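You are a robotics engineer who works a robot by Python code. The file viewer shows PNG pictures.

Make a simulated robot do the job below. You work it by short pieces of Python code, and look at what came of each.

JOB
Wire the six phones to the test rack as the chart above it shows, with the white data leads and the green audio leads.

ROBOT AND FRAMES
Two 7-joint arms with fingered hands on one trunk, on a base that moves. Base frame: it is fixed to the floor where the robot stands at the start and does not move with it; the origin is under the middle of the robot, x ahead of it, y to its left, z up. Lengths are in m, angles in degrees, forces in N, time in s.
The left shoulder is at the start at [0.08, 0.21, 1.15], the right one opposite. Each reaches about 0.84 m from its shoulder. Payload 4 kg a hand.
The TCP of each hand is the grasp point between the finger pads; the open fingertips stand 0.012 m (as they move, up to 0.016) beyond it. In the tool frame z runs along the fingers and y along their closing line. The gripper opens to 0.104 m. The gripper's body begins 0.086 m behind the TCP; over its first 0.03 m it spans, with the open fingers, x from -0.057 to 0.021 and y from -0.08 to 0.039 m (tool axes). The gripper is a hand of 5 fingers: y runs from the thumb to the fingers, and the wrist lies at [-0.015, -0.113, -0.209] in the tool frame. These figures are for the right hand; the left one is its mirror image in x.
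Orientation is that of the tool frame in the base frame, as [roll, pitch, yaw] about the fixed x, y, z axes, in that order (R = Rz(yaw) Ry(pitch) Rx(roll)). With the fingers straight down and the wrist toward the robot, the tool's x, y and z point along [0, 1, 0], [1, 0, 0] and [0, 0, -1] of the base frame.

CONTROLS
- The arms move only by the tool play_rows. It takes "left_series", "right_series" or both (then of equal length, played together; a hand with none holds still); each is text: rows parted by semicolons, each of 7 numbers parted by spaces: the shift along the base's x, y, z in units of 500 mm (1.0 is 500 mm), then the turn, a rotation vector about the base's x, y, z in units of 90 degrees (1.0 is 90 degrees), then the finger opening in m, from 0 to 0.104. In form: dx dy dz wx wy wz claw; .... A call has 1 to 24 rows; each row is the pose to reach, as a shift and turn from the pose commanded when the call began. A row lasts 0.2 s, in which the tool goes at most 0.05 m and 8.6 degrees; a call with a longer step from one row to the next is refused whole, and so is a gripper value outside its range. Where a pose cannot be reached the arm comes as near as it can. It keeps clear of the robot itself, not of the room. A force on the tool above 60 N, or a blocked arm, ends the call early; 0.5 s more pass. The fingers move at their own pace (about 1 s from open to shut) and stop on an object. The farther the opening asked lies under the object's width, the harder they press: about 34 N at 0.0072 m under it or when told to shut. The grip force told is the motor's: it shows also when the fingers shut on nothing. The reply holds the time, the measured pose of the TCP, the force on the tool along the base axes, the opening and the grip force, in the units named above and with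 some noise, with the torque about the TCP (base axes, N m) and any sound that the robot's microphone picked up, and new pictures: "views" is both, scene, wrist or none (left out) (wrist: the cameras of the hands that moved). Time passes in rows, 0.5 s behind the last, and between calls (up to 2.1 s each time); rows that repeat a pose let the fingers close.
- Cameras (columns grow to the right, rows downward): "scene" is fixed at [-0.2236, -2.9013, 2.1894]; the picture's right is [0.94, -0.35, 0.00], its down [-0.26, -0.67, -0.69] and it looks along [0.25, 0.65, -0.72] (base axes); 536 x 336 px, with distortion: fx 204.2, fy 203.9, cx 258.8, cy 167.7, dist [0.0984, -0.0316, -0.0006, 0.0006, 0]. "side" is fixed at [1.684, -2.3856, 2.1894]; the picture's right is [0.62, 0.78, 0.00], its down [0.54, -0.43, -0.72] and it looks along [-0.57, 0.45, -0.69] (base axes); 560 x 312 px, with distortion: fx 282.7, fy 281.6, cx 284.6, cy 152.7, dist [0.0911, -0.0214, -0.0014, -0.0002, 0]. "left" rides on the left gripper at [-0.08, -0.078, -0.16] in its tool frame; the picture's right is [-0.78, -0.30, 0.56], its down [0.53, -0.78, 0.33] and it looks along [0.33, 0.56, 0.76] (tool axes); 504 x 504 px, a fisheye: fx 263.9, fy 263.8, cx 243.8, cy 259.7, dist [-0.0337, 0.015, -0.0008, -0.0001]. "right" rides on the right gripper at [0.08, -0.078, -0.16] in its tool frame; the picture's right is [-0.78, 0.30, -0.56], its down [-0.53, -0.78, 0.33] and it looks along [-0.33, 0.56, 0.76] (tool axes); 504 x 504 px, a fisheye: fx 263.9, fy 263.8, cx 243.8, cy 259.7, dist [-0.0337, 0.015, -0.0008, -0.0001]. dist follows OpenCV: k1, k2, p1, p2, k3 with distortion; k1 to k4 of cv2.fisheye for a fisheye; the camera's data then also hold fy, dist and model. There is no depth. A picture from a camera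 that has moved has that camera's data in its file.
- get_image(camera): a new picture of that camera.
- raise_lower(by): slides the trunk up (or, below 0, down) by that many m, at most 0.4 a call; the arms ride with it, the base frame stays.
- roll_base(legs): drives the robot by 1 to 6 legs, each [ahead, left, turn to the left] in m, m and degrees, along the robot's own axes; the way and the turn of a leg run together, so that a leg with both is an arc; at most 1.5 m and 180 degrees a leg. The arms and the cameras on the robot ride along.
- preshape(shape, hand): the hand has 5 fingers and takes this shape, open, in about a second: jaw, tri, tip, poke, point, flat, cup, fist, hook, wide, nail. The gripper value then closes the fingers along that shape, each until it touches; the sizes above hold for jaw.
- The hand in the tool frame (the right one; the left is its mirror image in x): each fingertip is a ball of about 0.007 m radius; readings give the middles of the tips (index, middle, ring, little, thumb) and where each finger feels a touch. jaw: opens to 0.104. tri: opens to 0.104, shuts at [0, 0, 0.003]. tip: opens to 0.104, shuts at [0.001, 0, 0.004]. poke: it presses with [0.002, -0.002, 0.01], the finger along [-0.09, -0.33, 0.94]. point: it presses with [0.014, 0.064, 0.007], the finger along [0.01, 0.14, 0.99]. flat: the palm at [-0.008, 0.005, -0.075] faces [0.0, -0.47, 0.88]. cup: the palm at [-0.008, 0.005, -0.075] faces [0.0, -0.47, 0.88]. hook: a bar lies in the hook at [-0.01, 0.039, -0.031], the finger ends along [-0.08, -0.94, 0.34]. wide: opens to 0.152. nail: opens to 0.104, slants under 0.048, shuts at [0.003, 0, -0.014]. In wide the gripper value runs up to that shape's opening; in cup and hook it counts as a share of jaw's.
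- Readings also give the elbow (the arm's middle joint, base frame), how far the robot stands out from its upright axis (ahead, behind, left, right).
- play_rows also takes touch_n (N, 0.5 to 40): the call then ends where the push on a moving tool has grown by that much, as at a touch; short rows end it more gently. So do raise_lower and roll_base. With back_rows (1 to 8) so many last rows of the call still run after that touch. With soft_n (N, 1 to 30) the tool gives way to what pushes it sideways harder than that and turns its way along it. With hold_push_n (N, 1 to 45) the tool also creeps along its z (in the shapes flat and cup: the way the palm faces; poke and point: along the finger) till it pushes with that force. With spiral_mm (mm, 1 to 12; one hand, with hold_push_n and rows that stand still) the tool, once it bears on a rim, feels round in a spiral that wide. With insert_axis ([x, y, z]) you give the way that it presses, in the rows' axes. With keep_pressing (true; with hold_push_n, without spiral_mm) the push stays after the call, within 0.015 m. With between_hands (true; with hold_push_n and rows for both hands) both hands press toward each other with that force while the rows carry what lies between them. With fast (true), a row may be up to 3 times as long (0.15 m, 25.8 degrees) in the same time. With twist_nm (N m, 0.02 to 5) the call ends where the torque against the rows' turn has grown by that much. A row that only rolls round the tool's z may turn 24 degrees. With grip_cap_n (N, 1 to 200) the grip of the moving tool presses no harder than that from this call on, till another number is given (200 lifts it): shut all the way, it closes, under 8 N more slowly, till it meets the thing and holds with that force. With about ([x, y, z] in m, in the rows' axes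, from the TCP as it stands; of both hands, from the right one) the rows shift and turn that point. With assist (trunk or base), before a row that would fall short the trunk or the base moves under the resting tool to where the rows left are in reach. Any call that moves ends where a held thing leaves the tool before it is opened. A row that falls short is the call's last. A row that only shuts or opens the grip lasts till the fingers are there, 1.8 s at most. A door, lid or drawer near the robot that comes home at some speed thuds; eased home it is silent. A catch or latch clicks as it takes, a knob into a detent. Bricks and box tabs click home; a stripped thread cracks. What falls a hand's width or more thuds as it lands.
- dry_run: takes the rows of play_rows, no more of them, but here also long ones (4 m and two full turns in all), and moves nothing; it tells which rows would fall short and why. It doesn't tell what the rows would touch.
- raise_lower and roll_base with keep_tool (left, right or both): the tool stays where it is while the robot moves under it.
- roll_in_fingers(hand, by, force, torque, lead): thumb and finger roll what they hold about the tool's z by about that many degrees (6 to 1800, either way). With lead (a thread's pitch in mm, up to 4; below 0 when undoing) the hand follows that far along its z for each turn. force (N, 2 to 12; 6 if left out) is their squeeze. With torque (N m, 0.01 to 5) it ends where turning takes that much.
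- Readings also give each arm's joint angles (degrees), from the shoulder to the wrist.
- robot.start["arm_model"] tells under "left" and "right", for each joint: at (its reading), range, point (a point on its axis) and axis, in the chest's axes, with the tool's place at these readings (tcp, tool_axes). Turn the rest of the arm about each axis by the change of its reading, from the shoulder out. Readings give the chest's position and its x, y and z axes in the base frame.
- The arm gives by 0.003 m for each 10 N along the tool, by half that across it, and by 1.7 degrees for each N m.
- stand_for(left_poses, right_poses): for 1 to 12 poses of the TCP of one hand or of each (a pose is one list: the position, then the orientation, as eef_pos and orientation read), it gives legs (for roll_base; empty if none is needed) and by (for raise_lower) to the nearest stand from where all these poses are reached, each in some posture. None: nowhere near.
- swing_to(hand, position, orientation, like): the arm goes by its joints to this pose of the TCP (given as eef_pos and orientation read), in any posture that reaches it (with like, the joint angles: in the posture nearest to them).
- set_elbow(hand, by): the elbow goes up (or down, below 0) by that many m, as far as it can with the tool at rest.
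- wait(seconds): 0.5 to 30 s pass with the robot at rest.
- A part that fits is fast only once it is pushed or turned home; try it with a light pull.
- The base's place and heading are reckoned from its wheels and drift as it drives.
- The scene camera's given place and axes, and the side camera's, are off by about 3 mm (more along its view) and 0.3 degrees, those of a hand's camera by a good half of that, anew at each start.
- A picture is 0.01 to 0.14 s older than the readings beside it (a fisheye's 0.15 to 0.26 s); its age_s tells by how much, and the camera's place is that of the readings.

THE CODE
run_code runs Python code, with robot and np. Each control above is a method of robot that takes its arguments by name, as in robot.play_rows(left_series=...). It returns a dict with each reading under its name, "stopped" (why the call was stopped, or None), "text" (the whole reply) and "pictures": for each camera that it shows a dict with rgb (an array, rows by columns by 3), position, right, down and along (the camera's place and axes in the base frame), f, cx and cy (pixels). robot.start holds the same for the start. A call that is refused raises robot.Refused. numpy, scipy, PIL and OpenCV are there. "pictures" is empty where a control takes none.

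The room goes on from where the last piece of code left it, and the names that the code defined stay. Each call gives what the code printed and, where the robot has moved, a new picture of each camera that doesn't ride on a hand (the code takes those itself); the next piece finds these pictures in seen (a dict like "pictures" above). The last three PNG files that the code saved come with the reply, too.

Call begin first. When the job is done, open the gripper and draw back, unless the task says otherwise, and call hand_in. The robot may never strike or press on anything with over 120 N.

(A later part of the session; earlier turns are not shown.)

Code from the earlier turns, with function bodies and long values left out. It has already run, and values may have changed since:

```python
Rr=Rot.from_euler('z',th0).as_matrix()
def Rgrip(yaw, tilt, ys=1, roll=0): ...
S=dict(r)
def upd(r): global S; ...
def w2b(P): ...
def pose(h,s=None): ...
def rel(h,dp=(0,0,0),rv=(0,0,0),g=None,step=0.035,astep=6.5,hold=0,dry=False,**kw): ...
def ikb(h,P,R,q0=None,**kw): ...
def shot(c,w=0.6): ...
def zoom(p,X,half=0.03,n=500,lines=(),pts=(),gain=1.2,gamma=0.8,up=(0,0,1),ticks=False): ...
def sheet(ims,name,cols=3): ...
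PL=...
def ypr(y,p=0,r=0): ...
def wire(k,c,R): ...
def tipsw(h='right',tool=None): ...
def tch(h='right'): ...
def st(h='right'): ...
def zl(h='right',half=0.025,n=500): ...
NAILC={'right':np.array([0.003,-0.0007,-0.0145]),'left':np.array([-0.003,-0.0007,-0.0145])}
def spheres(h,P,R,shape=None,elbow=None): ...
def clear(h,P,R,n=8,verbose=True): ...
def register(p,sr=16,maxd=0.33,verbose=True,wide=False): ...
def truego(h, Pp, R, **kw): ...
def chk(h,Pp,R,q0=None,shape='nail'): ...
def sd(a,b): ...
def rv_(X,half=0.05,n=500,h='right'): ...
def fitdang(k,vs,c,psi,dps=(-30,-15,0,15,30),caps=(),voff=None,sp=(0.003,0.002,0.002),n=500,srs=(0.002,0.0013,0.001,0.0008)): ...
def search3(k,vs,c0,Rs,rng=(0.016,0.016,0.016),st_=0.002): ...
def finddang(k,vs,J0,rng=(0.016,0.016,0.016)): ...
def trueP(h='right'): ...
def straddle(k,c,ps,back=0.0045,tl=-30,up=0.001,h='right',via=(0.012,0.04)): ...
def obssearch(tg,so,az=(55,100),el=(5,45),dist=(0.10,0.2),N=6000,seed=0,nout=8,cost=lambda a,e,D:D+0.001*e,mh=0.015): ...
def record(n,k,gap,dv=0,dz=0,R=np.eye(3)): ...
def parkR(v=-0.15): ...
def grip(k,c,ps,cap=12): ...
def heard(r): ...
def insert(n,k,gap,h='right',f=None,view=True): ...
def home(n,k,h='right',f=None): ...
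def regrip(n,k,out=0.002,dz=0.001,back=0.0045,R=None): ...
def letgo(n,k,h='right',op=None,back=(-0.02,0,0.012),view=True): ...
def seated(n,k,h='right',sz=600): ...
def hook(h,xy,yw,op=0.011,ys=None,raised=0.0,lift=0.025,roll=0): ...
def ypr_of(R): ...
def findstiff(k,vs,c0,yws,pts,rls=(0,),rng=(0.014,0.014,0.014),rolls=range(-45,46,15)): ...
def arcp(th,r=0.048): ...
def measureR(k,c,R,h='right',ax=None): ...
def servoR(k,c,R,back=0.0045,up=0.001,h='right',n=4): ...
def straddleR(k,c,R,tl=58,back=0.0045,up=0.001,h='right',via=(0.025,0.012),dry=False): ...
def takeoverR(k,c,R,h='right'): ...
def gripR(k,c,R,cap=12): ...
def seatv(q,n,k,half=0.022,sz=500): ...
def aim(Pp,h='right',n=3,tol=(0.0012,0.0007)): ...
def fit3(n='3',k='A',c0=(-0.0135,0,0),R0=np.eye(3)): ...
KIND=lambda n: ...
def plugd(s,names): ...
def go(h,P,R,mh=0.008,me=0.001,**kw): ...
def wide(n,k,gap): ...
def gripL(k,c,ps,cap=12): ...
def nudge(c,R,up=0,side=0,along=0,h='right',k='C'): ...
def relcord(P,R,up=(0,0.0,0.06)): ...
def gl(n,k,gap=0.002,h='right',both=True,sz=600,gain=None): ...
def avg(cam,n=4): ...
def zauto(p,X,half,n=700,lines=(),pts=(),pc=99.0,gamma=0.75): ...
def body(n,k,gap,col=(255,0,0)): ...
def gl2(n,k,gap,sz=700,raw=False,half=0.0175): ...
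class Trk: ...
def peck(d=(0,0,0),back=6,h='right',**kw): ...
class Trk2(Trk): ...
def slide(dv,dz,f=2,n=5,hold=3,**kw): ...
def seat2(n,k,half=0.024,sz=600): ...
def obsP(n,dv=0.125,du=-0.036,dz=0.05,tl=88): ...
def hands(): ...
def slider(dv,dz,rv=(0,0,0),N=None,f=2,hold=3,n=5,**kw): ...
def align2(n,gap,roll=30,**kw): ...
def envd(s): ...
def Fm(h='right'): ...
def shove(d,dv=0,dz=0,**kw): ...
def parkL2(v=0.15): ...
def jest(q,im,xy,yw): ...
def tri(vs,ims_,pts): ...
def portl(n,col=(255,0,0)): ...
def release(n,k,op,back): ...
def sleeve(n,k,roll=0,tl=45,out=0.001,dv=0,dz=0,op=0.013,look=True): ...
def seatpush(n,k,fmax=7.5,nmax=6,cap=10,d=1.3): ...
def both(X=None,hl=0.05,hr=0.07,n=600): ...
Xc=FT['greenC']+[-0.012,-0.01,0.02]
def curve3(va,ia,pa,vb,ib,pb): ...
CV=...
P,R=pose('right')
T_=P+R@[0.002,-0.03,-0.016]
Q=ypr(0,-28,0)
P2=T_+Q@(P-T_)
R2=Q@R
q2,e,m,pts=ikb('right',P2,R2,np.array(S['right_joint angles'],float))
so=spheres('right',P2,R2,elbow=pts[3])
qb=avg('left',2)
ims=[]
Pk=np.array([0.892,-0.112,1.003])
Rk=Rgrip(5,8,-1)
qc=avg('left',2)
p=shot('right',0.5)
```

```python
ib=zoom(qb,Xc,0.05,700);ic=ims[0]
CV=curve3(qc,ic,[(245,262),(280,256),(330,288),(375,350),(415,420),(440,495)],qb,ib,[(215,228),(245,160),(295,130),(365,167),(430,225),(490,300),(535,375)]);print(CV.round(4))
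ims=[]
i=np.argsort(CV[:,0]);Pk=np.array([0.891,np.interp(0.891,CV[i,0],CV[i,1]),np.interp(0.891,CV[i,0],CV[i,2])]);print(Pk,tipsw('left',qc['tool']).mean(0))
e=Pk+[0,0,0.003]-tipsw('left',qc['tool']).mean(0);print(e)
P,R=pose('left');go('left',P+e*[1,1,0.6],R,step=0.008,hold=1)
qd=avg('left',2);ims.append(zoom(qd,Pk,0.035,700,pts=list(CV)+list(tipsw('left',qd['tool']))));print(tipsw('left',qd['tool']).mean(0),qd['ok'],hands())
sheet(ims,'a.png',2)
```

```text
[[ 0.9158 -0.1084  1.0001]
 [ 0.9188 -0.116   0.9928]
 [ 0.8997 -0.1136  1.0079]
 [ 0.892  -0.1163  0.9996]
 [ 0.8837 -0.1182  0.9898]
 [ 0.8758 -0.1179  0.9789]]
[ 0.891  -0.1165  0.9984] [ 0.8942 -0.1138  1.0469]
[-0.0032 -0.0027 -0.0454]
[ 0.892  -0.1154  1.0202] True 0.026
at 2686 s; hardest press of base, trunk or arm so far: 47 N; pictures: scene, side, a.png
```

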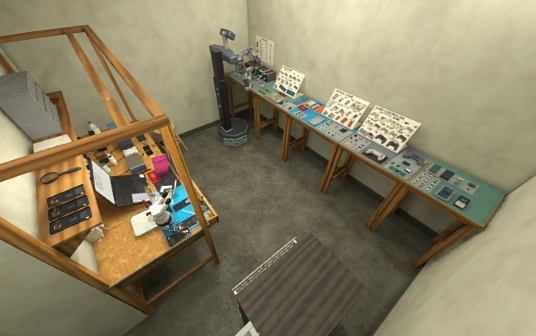

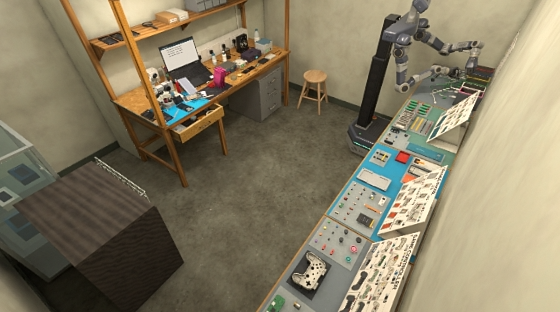

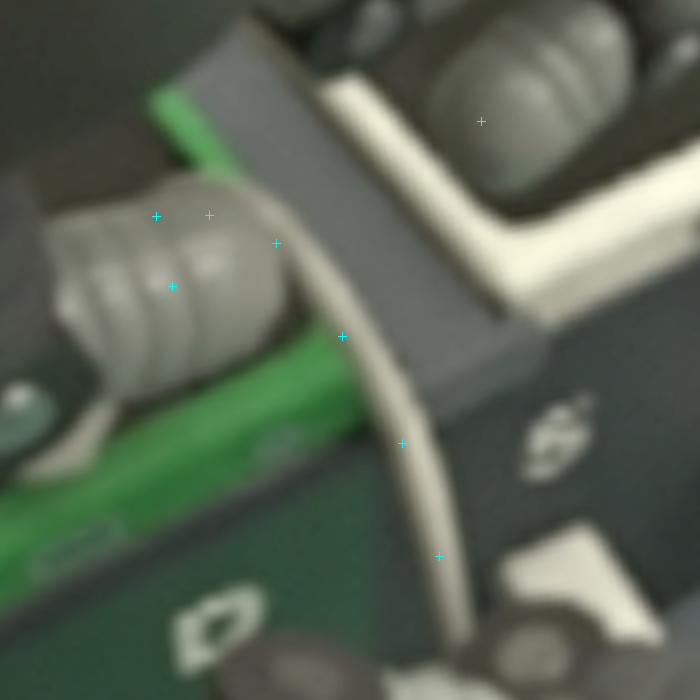

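```python
ims=[]
P,R=pose('left');go('left',P+[-0.0005,-0.0015,-0.0185],R,step=0.005,hold=1);st('left')
qd=avg('left',2);ims.append(zoom(qd,Pk,0.03,600,pts=list(tipsw('left',qd['tool']))));print(tipsw('left',qd['tool']).mean(0),qd['ok'],hands())
rel('left',g=0,hold=4,grip_cap_n=6);st('left')
qd=avg('left',2);ims.append(zoom(qd,Pk,0.03,600,pts=list(tipsw('left',qd['tool']))))
sheet(ims,'a.png',2)
```

```text
p [ 0.8966 -0.1186  0.9862] F [ 0.2 -0.6  0. ] w 0.0207 gf 0.0 tips [-0.0018, 0.0179, -0.0125] [-0.0021, -0.018, -0.0147] touch None
[ 0.8928 -0.1171  1.0009] True 0.016
  p [ 0.8965 -0.1186  0.9863] F [-0.  -0.  -0.1] w 0.0001 gf 5.8 tips [-0.0044, 0.0046, -0.0124] [-0.003, -0.0093, -0.0146] touch None
at 2690 s; hardest press of base, trunk or arm so far: 47 N; pictures: scene, side, a.png
```

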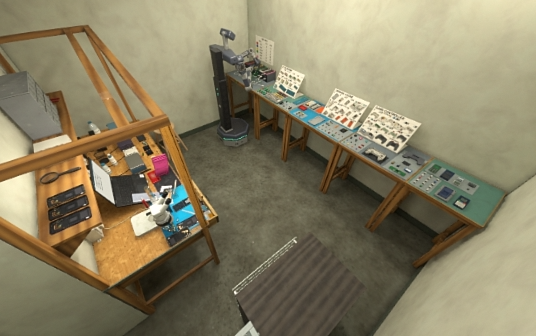

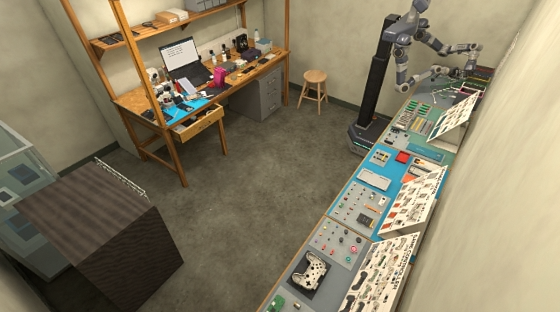

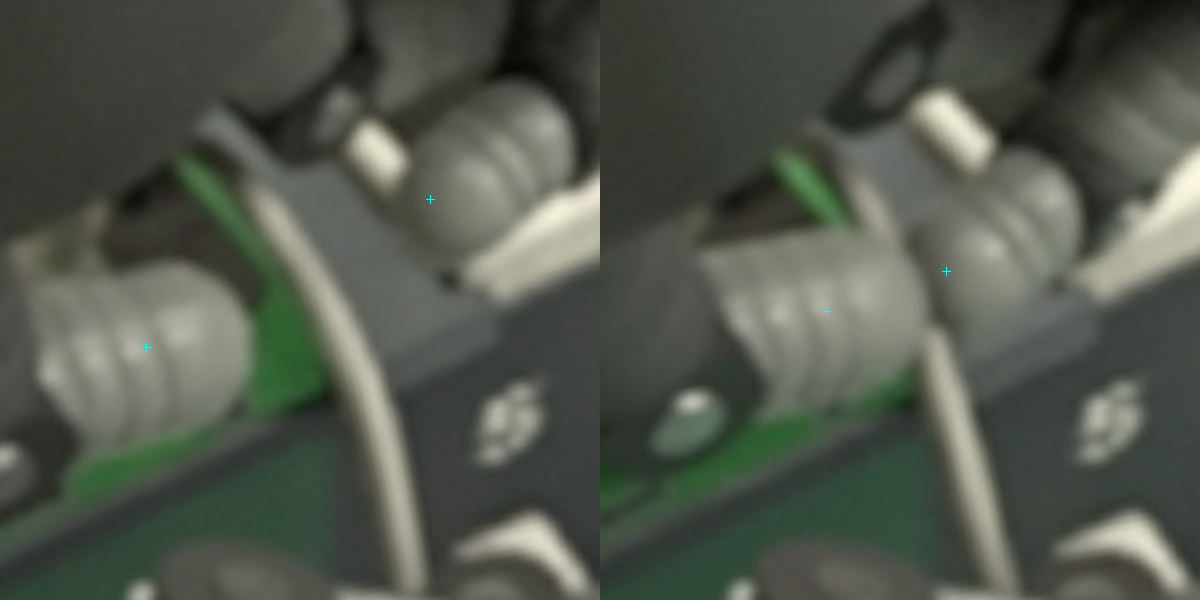

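```python
ims=[]
rel('left',[0,0,0.012],step=0.003,hold=2);st('left')
qd=avg('left',2);ims.append(zoom(qd,Pk+[0,0,0.012],0.03,600,pts=list(tipsw('left',qd['tool']))))
p=shot('right',0.5);ims.append(zoom(p,Xc,0.06,600))
sheet(ims,'a.png',2)
```

```text
p [ 0.8962 -0.1181  1.0002] F [ 0.6  0.4 -1.1] w 0.0001 gf 6.3 tips [-0.0044, 0.0046, -0.0124] [-0.003, -0.0093, -0.0146] touch None
at 2693 s; hardest press of base, trunk or arm so far: 47 N; pictures: scene, side, a.png
```

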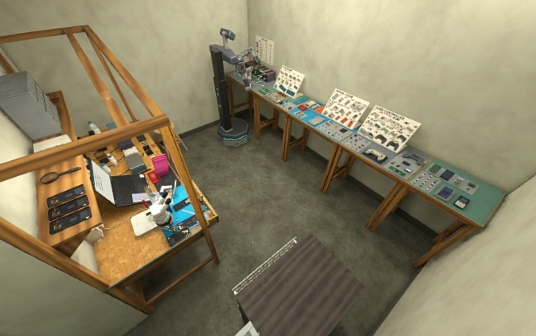

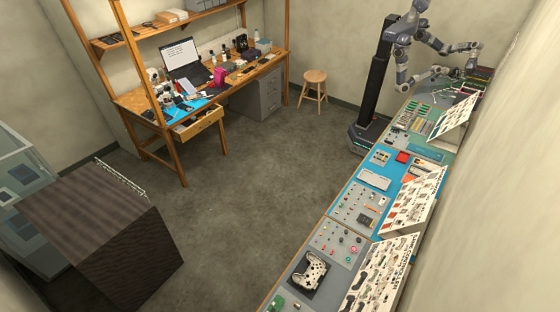

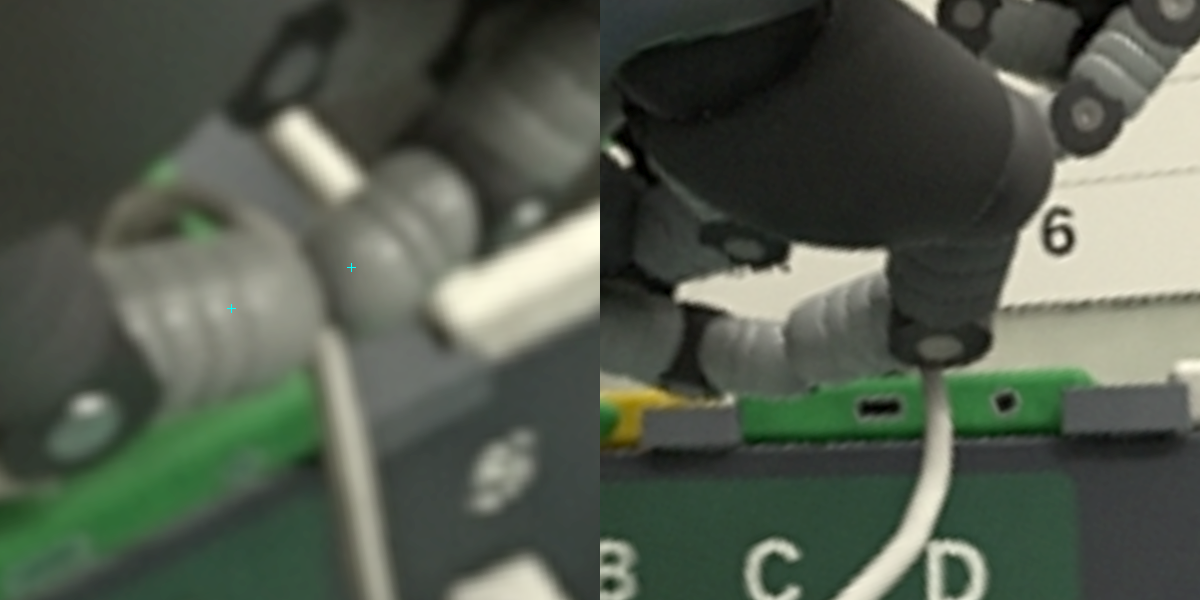

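```python
ims=[]
P,R=pose('right');go('right',P+[-0.035,-0.01,0.005],R,step=0.006);st()
P,R=pose('right');go('right',P+[-0.01,-0.10,0.01],Rgrip(0,60,1),step=0.012,g=0.03,hold=1)
pa=avg('right',2);ims.append(zoom(pa,(0.90,-0.11,1.0),0.05,700))
ims.append(zoom(pa,(0.84,-0.08,0.93),0.14,700))
sheet(ims,'a.png',2)
```

```text
p [ 0.8417 -0.1042  0.9714] F [ 0.8 -0.1  0. ] w 0.0001 gf 10.1 tips [0.0041, 0.0031, -0.0147] [0.0023, -0.006, -0.0159] touch None
at 2698 s; hardest press of base, trunk or arm so far: 47 N; pictures: scene, side, a.png
```

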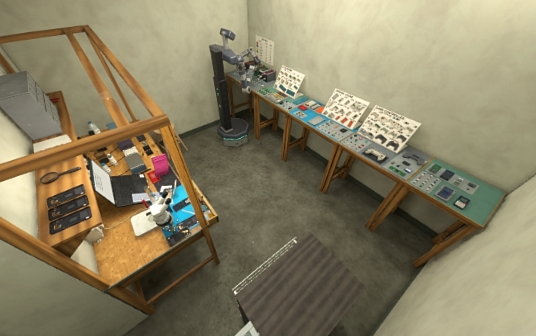

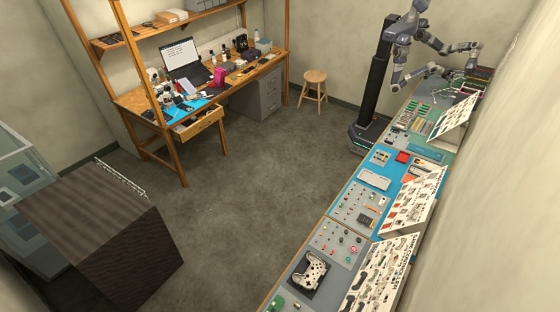

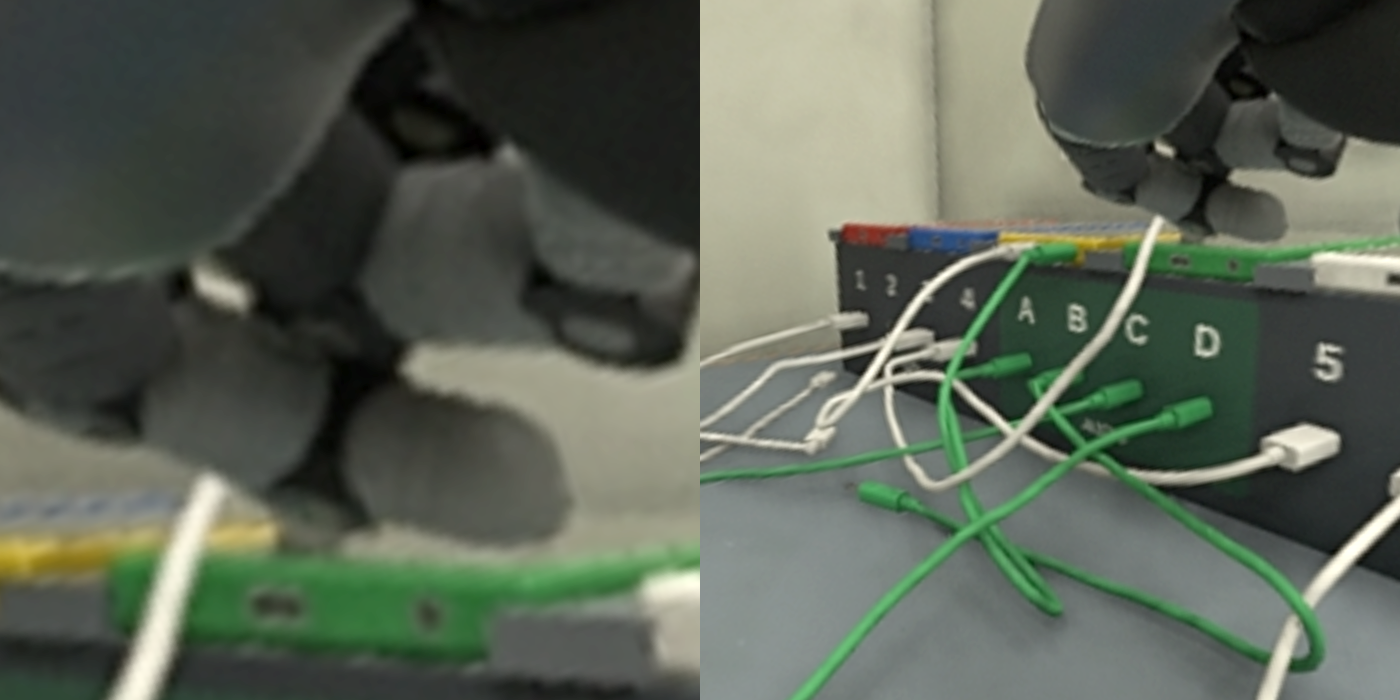

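```python
ims=[]
P,R=pose('right');go('right',P+[-0.02,-0.08,0.0],R)
truego('left',[0.84,-0.10,1.03],Rgrip(0,10,-1),step=0.01)
truego('left',[0.72,-0.06,0.99],Rgrip(-15,20,-1),step=0.012)
truego('left',[0.69,-0.06,0.95],Rgrip(-25,25,-1),step=0.012,hold=3);print(w2b(S['left_elbow']))
J0=tipsw('left').mean(0)+[0.025,-0.005,-0.005]
truego('right',J0+[0.05,-0.13,-0.02],Rgrip(0,40,1),g=0.03,hold=1);a=register(shot('right'),verbose=False)
ims.append(zoom(a,J0,0.06,600));ql=shot('left');ims.append(zoom(ql,J0,0.06,600))
sheet(ims,'a.png',2)
```

```text
[0.461  0.1617 0.9509]
at 2709 s; hardest press of base, trunk or arm so far: 47 N; pictures: scene, side, a.png
```

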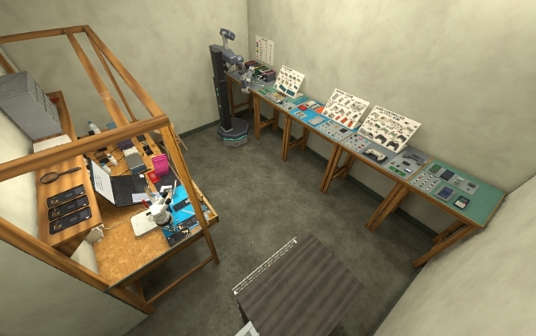

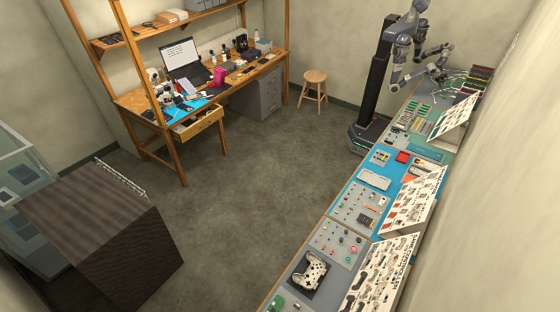

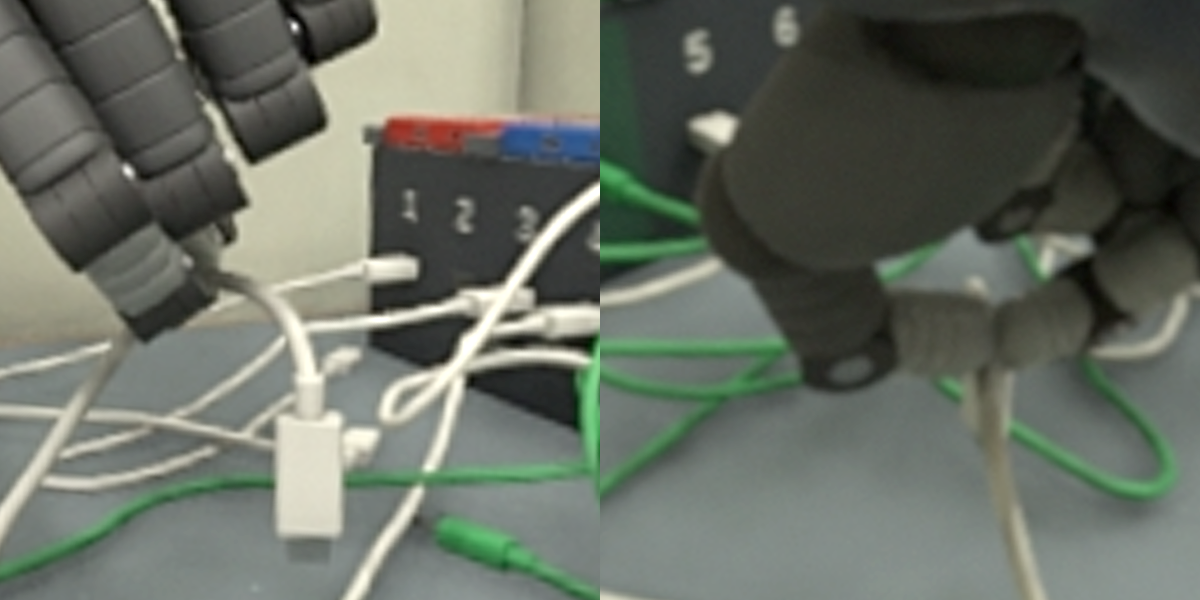

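```python
X=jest(a,ims[0],(310,375),-25);print(X)
truego('right',X+[0.05,-0.10,0.0],Rgrip(-45,0,1),hold=1);b=register(shot('right'),verbose=False);print(a['ok'],b['ok'],a['position'],b['position'])
ims=[]
c,ps=finddang('C',[b,a],X,(0.008,0.008,0.006))
sl=spheres('left',*pose('left'),elbow=w2b(S['left_elbow']))
for p_ in (ps,ps-180,ps+180):
    if -135<p_<60:
        for tl in (-30,-40):
            print(round(p_),tl,end=' ');s,q=chk('right',c+[0,0,0.0045],Rgrip(p_,tl,1));print('   hands',round(sd(s,sl),3))
sheet(ims,'a.png',2)
```

```text
[ 0.7165 -0.0712  0.9286]
False True [ 0.6158 -0.2717  0.9859] [ 0.6563 -0.1735  1.0764]
  search [(61.4, -90), (61.2, 60), (60.7, -75), (60.2, -105)]
  dang [ 0.7105 -0.0823  0.9123] psi -106.8 axis [ 0.002  0.003 -1.   ] inl 105 / 136
-107 -30 right e 0.0 m 30.1 [-26.  14. -36. 108. -23. -85.  85.] elb [ 0.47 -0.39  0.91] {}
   hands -0.021
-107 -40 right e 0.0 m 36.7 [-17.   7. -42. 110. -24. -71.  88.] elb [ 0.43 -0.41  0.91] {}
   hands -0.018
at 2713 s; hardest press of base, trunk or arm so far: 47 N; pictures: scene, side, a.png
```

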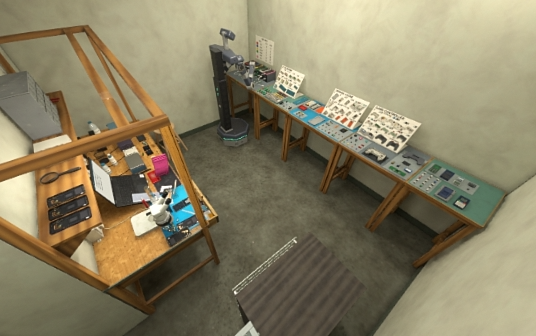

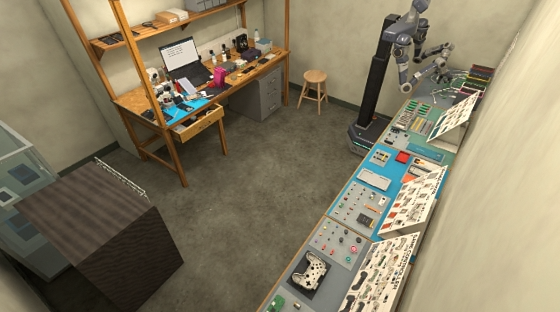

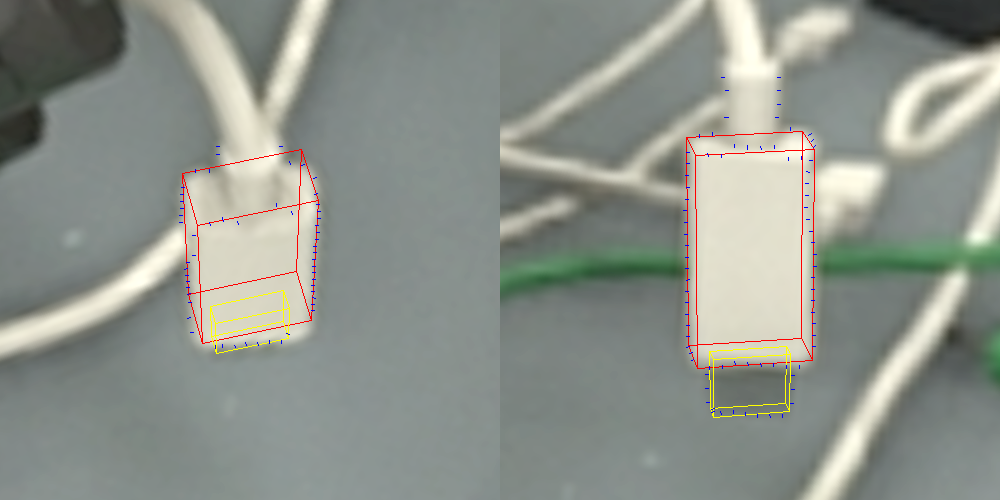

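```python
Pn=tipsw('left').mean(0);off=ypr(-25).T@(c-Pn);print(Pn,off)
for yw in (-60,-80,-100):
    for tl in (25,40,55):
        Rl=Rgrip(yw,tl,-1);Pp_=np.array([0.71,-0.10,0.95]);P=Pp_-Rl@NAILC['left'];q,e,m,pts=ikb('left',P,Rl,np.array(S['left_joint angles'],float));sl=spheres('left',P,Rl,elbow=pts[3]);cc=Pp_+ypr(yw)@off
        o=[]
        for tr in (-30,-40):
            Rr_=Rgrip(ps,tr,1);o.append(round(sd(spheres('right',cc+[0,0,0.0045]-Rr_@NAILC['right'],Rr_),sl),3))
        print(yw,tl,round(e,3),round(m),pts[3].round(2),o)
```

```text
[ 0.6924 -0.0599  0.9476] [ 0.0258 -0.0127 -0.0353]
-60 25 0.0 29 [0.58 0.24 1.08] [np.float64(-0.003), np.float64(0.004)]
-60 40 0.0 29 [0.53 0.24 1.03] [np.float64(-0.001), np.float64(0.006)]
-60 55 0.0 27 [0.47 0.21 0.98] [np.float64(0.001), np.float64(0.007)]
-80 25 0.0 20 [0.62 0.22 1.11] [np.float64(0.012), np.float64(0.016)]
-80 40 0.0 19 [0.58 0.22 1.06] [np.float64(0.013), np.float64(0.016)]
-80 55 0.0 16 [0.54 0.21 1.02] [np.float64(0.013), np.float64(0.016)]
-100 25 0.0 12 [0.65 0.19 1.14] [np.float64(0.018), np.float64(0.023)]
-100 40 0.0 9 [0.63 0.2  1.09] [np.float64(0.023), np.float64(0.023)]
-100 55 0.0 5 [0.6  0.2  1.05] [np.float64(0.023), np.float64(0.023)]
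at 2713 s; hardest press of base, trunk or arm so far: 47 N; pictures: none, as the robot has not moved
```

```python
ims=[]
truego('right',[0.79,-0.27,0.97],Rgrip(-30,10,1))
truego('left',[0.70,-0.09,0.95],Rgrip(-80,38,-1),step=0.01,astep=3,hold=3);print(w2b(S['left_elbow']));upd(robot.wait(seconds=1.5))
Pn=tipsw('left').mean(0);X=Pn+ypr(-80)@off+[0,0,0.018];print(X)
truego('right',X+[0.075,-0.11,0.0],Rgrip(-5,35,1),g=0.03,hold=1);a=register(shot('right'),verbose=False)
truego('right',X+[0.06,-0.07,0.0],Rgrip(10,-10,1),hold=1);b=register(shot('right'),verbose=False);print(a['ok'],b['ok'],hands())
vs=[b,a]
for v in vs: ims.append(zoom(v,X-[0,0,0.015],0.05,500,pts=[X]))
sheet(ims,'a.png',2)
```

```text
elbow -> [0.53 0.16 0.96]
[0.5605 0.1814 0.9997]
[ 0.6962 -0.1212  0.9313]
False False 0.044
at 2728 s; hardest press of base, trunk or arm so far: 47 N; pictures: scene, side, a.png
```

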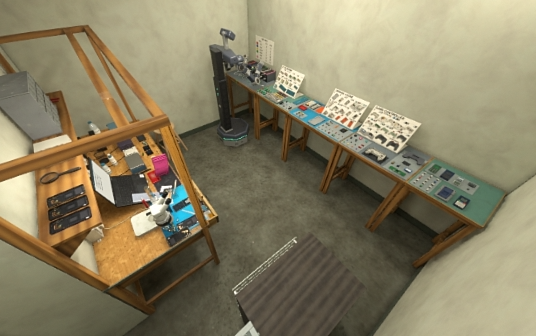

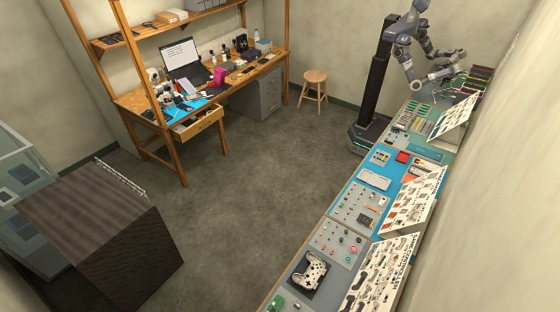

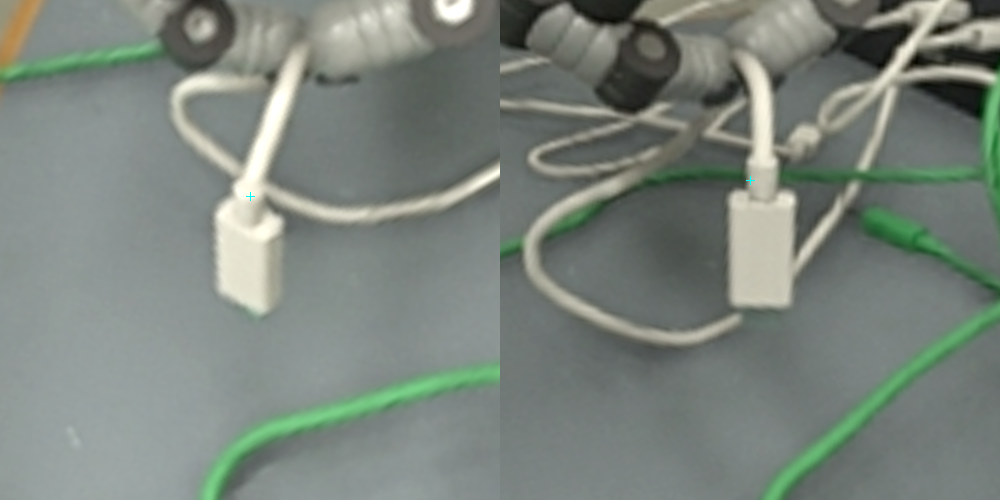

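```python
X=tri(vs,ims[:2],[(250,186),(262,162)]);print(X,a['position'],b['position'])
ims=[]
_fd=finddang
def finddang(k,vs,J0,rng=(0.016,0.016,0.016)):
    c0=np.array(J0)-[0,0,PL[k]['L']/2+0.007];b=search3(k,vs,c0,[ypr(a,90,0) for a in (range(-135,45,15) if k!='J' else [0])],rng)
    print('  search',[(round(float(s),1),int(round(np.degrees(np.arctan2(R[1,2],R[0,2]))))) for s,c,R in b[:4]]);s,c,R=b[0]
    return fitdang(k,vs,c,np.degrees(np.arctan2(R[1,2],R[0,2])),(-10,0,10))
c,ps=finddang('C',vs,X,(0.005,0.005,0.005))
sl=spheres('left',*pose('left'),elbow=w2b(S['left_elbow']))
for p_ in (ps,ps-180,ps+180):
    if -150<p_<60:
        for tl in (-30,-40):
            print(round(p_),tl,end=' ');s,q=chk('right',c+[0,0,0.0045],Rgrip(p_,tl,1));print('   hands',round(sd(s,sl),3))
sheet(ims,'a.png',2)
```

```text
[ 0.6969 -0.1242  0.9364] [ 0.6182 -0.296   1.0076] [ 0.7209 -0.2781  1.0873]
  search [(76.4, -135), (75.7, -120), (75.5, -105), (75.0, 30)]
  dang [ 0.6967 -0.1265  0.9201] psi -119.0 axis [-0.006 -0.    -1.   ] inl 133 / 151
-119 -30 right e 0.0 m 20.2 [-24.  11. -41. 114. -32. -95.  93.] elb [ 0.45 -0.4   0.91] {}
   hands 0.006
-119 -40 right e 0.0 m 30.7 [  4.   2. -66. 116. -36. -80.  98.] elb [ 0.41 -0.42  0.91] {}
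   hands 0.008
at 2728 s; hardest press of base, trunk or arm so far: 47 N; pictures: a.png
```

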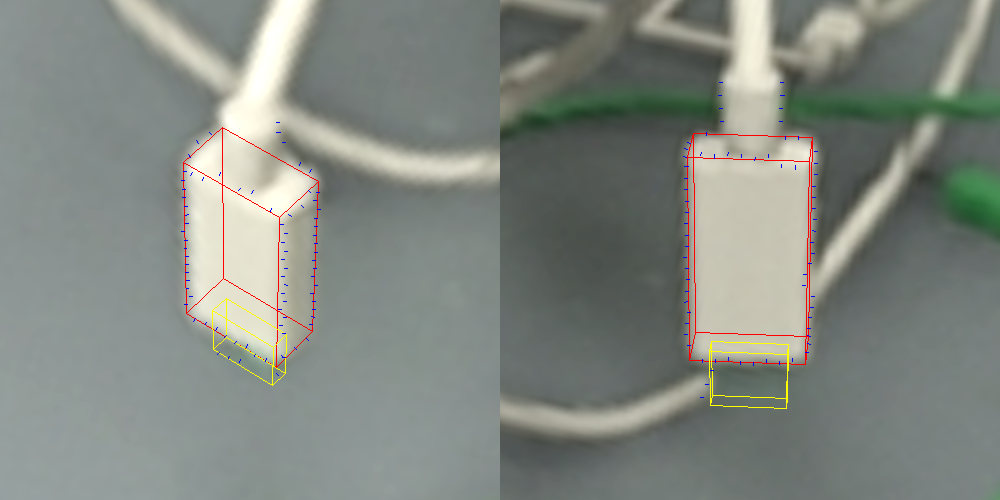

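```python
ims=[]
Rt=Rgrip(ps,-33,1);Pp=c+[0,0,0.0045];fw=ypr(ps)[:,0]
truego('right',Pp+fw*0.07+[0.03,-0.02,0.02],Rgrip(-50,-20,1),g=0.026)
truego('right',Pp+fw*0.07+[0,0,0.01],Rt,hold=1);print(hands(),S['right_joint angles'])
truego('right',Pp+fw*0.022+[0,0,0.001],Rt,mh=0.002,step=0.01,hold=2);print(hands())
p=register(shot('right'),verbose=False);ims.append(zoom(p,c,0.035,600,lines=wire('C',c,ypr(ps,90,0)),pts=tipsw('right',p['tool'])));print(((p['tool'][0]+p['tool'][1]@NAILC['right']-c)@ypr(ps,90,0)*1e3).round(1),p['ok'])
sheet(ims,'a.png',2)
```

```text
0.068 [14.6, -19.5, -65.3, 129.0, -43.5, -76.7, 75.0]
0.024
[-6.2 -1.2 22.5] False
at 2735 s; hardest press of base, trunk or arm so far: 47 N; pictures: scene, side, a.png
```

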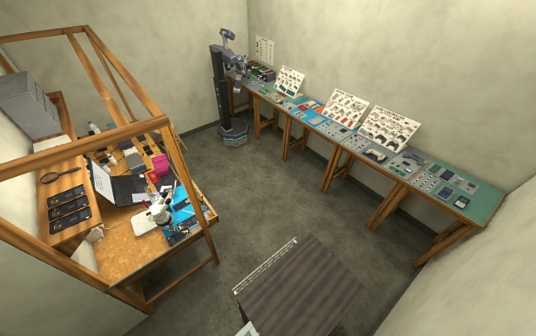

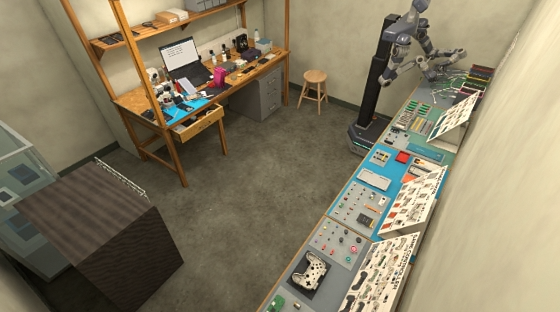

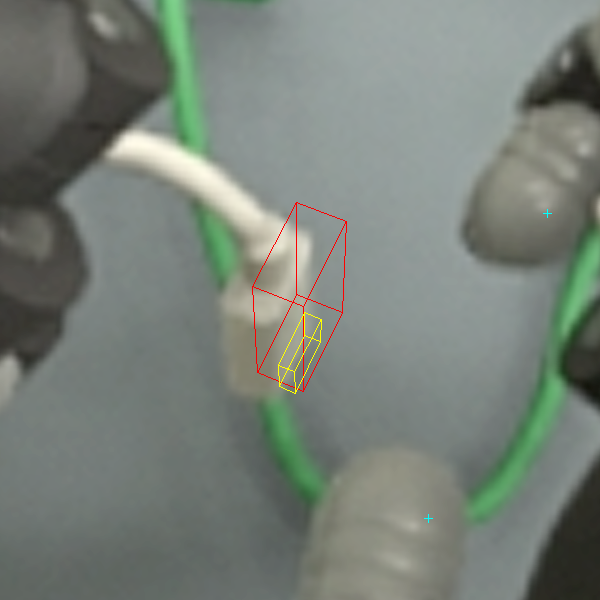

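```python
ims=[]
c,ps=fitdang('C',[p],c-fw*0.0037+[0,0,0.0],ps,(-5,0,5),sp=(0.002,0.002,0.002));fw=ypr(ps)[:,0];R_=ypr(ps,90,0)
cur=p['tool'][0]+p['tool'][1]@NAILC['right'];e=c+[0,0,0.0045]+fw*0.004-cur;print(e)
P,R=pose('right');go('right',P+e,Rgrip(ps,-33,1),step=0.006,hold=2,mh=0.0);st();print(hands())
rel('right',g=PL['C']['W']+0.007,hold=1)
p=nudge(c,R_)
sheet([ims[0].resize((600,600))]+ims[1:],'a.png',2)
```

```text
dang [ 0.6953 -0.1225  0.9195] psi -116.9 axis [-0.009 -0.004 -1.   ] inl 39 / 53
[ 0.0087  0.0196 -0.0023]
  clear right {'hand': 0.008}
  p [ 0.6965 -0.1221  0.9098] F [ 0.2 -0.4 -0.2] w 0.026 gf 0.0 tips [0.0021, 0.0202, -0.0135] [0.0016, -0.0206, -0.0155] touch None
0.009
at 2739 s; hardest press of base, trunk or arm so far: 47 N; pictures: scene, side, a.png
```

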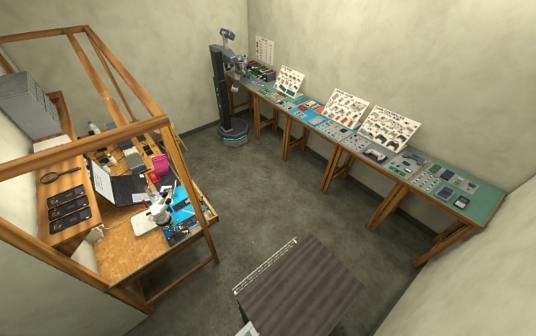

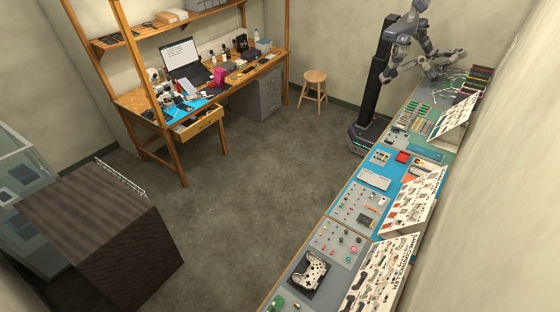

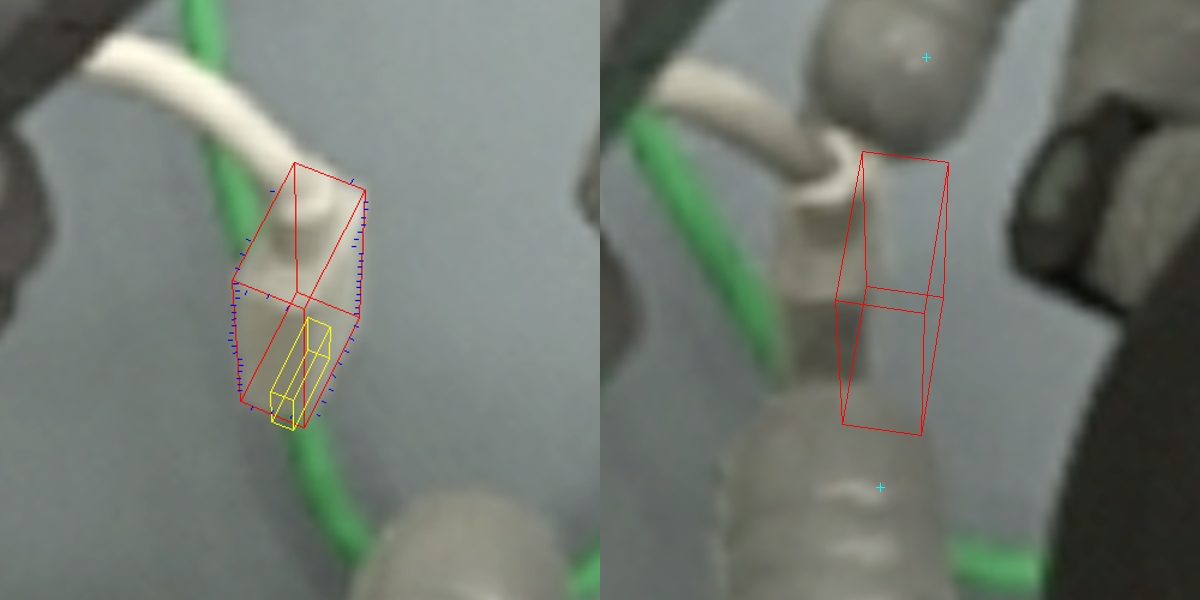

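```python
ims=[]
p=nudge(c,R_,up=-4.8,along=0);st();print(hands())
sheet(ims,'a.png',2)
```

```text
p [ 0.6991 -0.1179  0.9106] F [ 0.1 -0.1  0.1] w 0.0189 gf 0.1 tips [0.0038, 0.0172, -0.0141] [0.0017, -0.0169, -0.0148] touch None
0.004
at 2740 s; hardest press of base, trunk or arm so far: 47 N; pictures: scene, side, a.png
```

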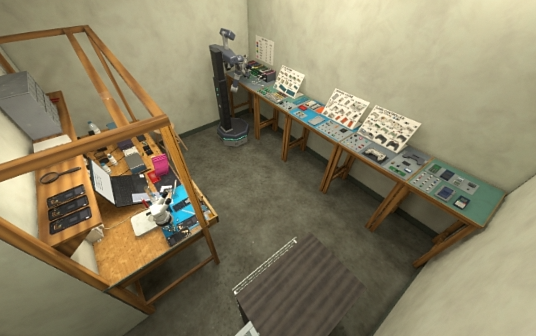

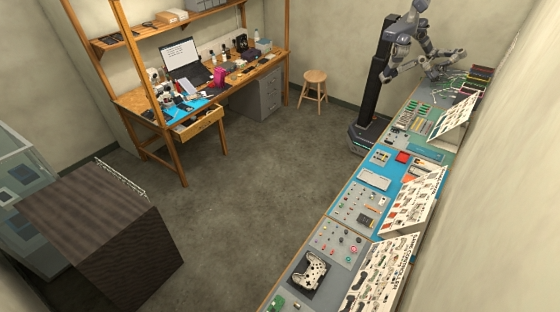

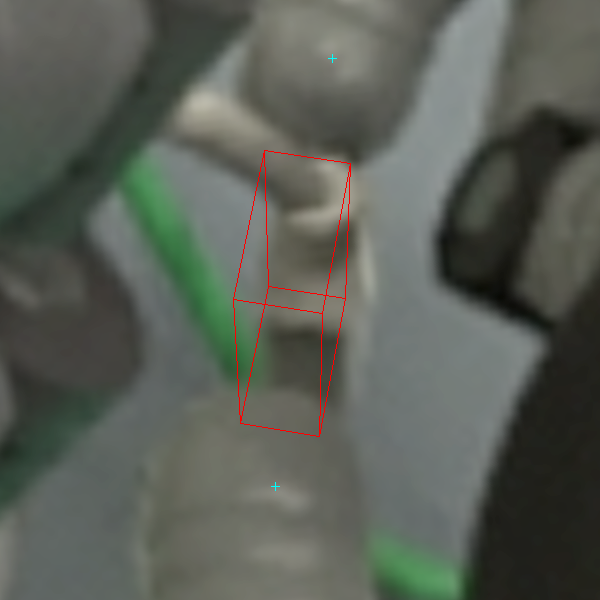

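```python
ims=[]
p=nudge(c,R_,up=1.2,along=0.5);st();print(hands())
sheet(ims,'a.png',2)
```

```text
p [ 0.6979 -0.1182  0.9095] F [ 0.1 -0.2  0.1] w 0.0189 gf 0.0 tips [0.0038, 0.0172, -0.0141] [0.0017, -0.0169, -0.0148] touch None
0.006
at 2741 s; hardest press of base, trunk or arm so far: 47 N; pictures: scene, side, a.png
```

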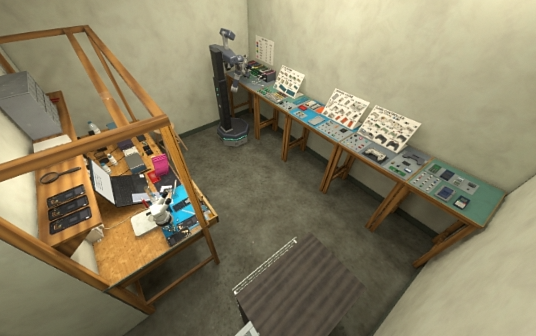

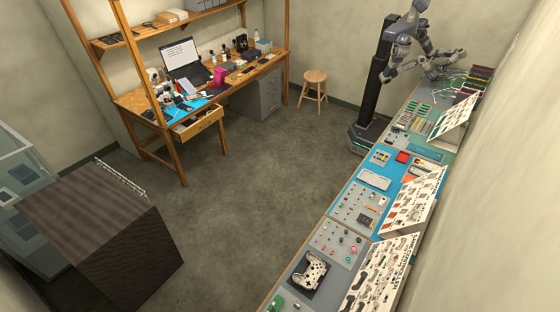

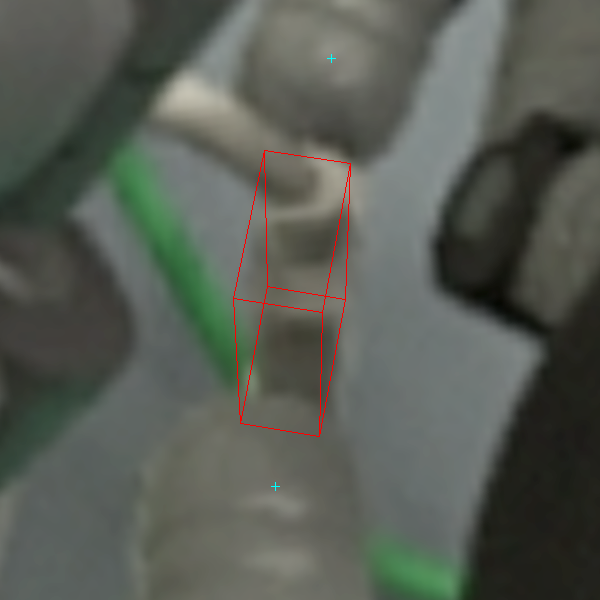

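```python
ims=[]
Pn=p['tool'][0]+p['tool'][1]@NAILC['right'];c=Pn-[0,0,0.0045]
gripL('C',c,ps,10);zl('right',0.025,600)
ok=tch('right') and tch('right')[0] and tch('right')[4] and S['right_grip_width']>0.004
if ok:
    rel('left',g=0.03,hold=2);st()
    P,R=pose('left');go('left',P+[-0.005,0.025,0.03],R,mh=0.0,step=0.008);st()
    rv_(trueP('left')+[0,0,-0.03],0.08,600,h='left')
sheet(ims,'a.png',2)
```

```text
p [ 0.6979 -0.1182  0.9095] F [-0.1  0.  -0.2] w 0.0076 gf 4.8 tips [0.0038, 0.0102, -0.0129] [0.0027, -0.0131, -0.0149] touch [[0.0029, 0.0046, -0.0133], None, None, None, [0.0017, -0.0068, -0.0141]]
  p [ 0.6979 -0.1182  0.9095] F [ 0.   0.1 -0.1] w 0.0074 gf 9.7 tips [0.0038, 0.0102, -0.0129] [0.0027, -0.0131, -0.0149] touch [[0.0017, 0.0045, -0.0111], None, None, None, [0.0023, -0.0072, -0.012]]
  in tool [  1.7  -1.  -10. ]
  p [ 0.6979 -0.1181  0.9095] F [-0.1  0.1 -0.1] w 0.0073 gf 9.9 tips [0.0038, 0.0102, -0.0129] [0.0027, -0.0131, -0.0149] touch [[0.0022, 0.005, -0.0112], None, None, None, [0.0021, -0.0066, -0.0118]]
  p [ 0.6979 -0.1179  0.9098] F [-0.7  0.2  0. ] w 0.0071 gf 9.5 tips [0.0037, 0.0094, -0.0123] [0.0027, -0.0131, -0.0149] touch [[0.0011, 0.0048, -0.0109], None, None, None, [0.0009, -0.007, -0.0118]]
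at 2749 s; hardest press of base, trunk or arm so far: 47 N; pictures: scene, side, a.png
```

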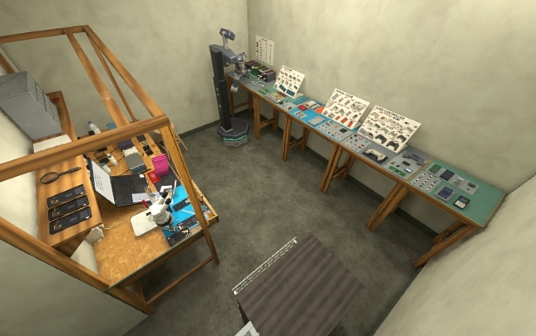

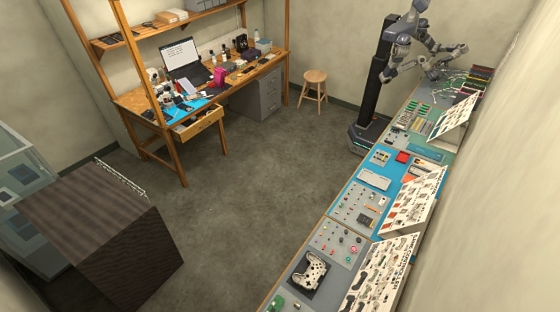

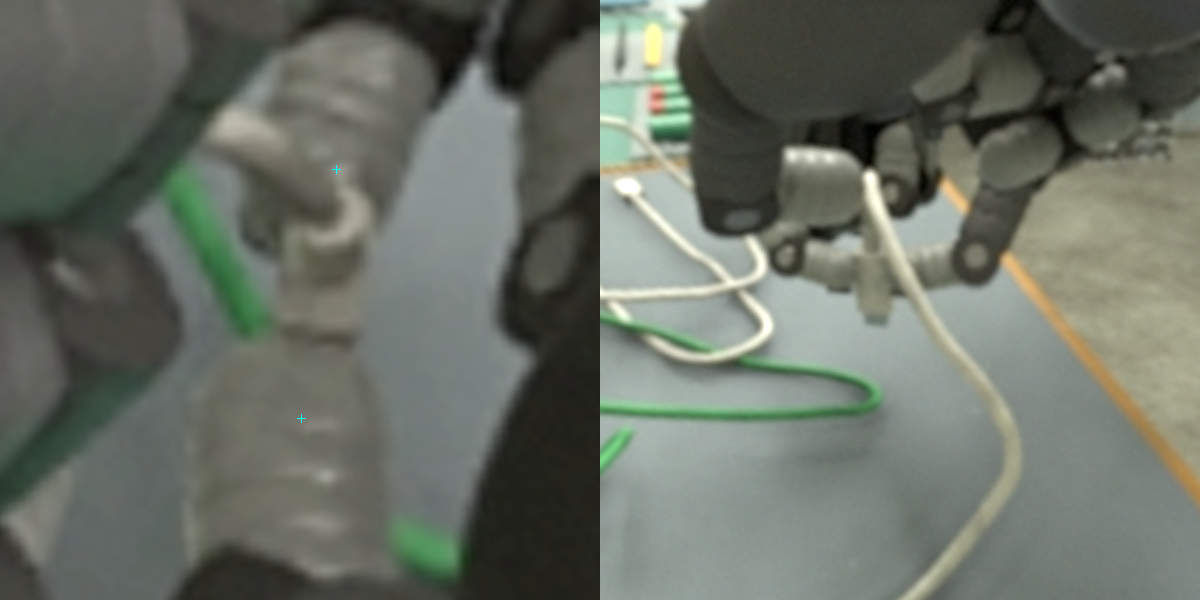

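```python
ims=[]
rel('left',g=0.07,hold=3);st()
P,R=pose('left');go('left',P+[0.008,0.02,0.0],R,mh=0.0,step=0.008);st()
rv_(trueP('left')+[0,0,-0.03],0.08,600,h='left')
sheet(ims,'a.png',2)
```

```text
p [ 0.6979 -0.1181  0.9095] F [ 0.1  0.2 -0. ] w 0.0071 gf 10.2 tips [0.0037, 0.0094, -0.0123] [0.0027, -0.0131, -0.0149] touch [[0.0001, 0.0048, -0.0114], None, None, None, [0.0011, -0.0069, -0.0126]]
  elbow -> [0.56 0.19 1.01]
  p [ 0.6978 -0.118   0.9095] F [-0.6  0.2 -0.6] w 0.0071 gf 9.6 tips [0.0037, 0.0094, -0.0123] [0.0027, -0.0131, -0.0149] touch [[0.0008, 0.0046, -0.0114], None, None, None, [0.0013, -0.0076, -0.0123]]
at 2753 s; hardest press of base, trunk or arm so far: 47 N; pictures: scene, side, a.png
```

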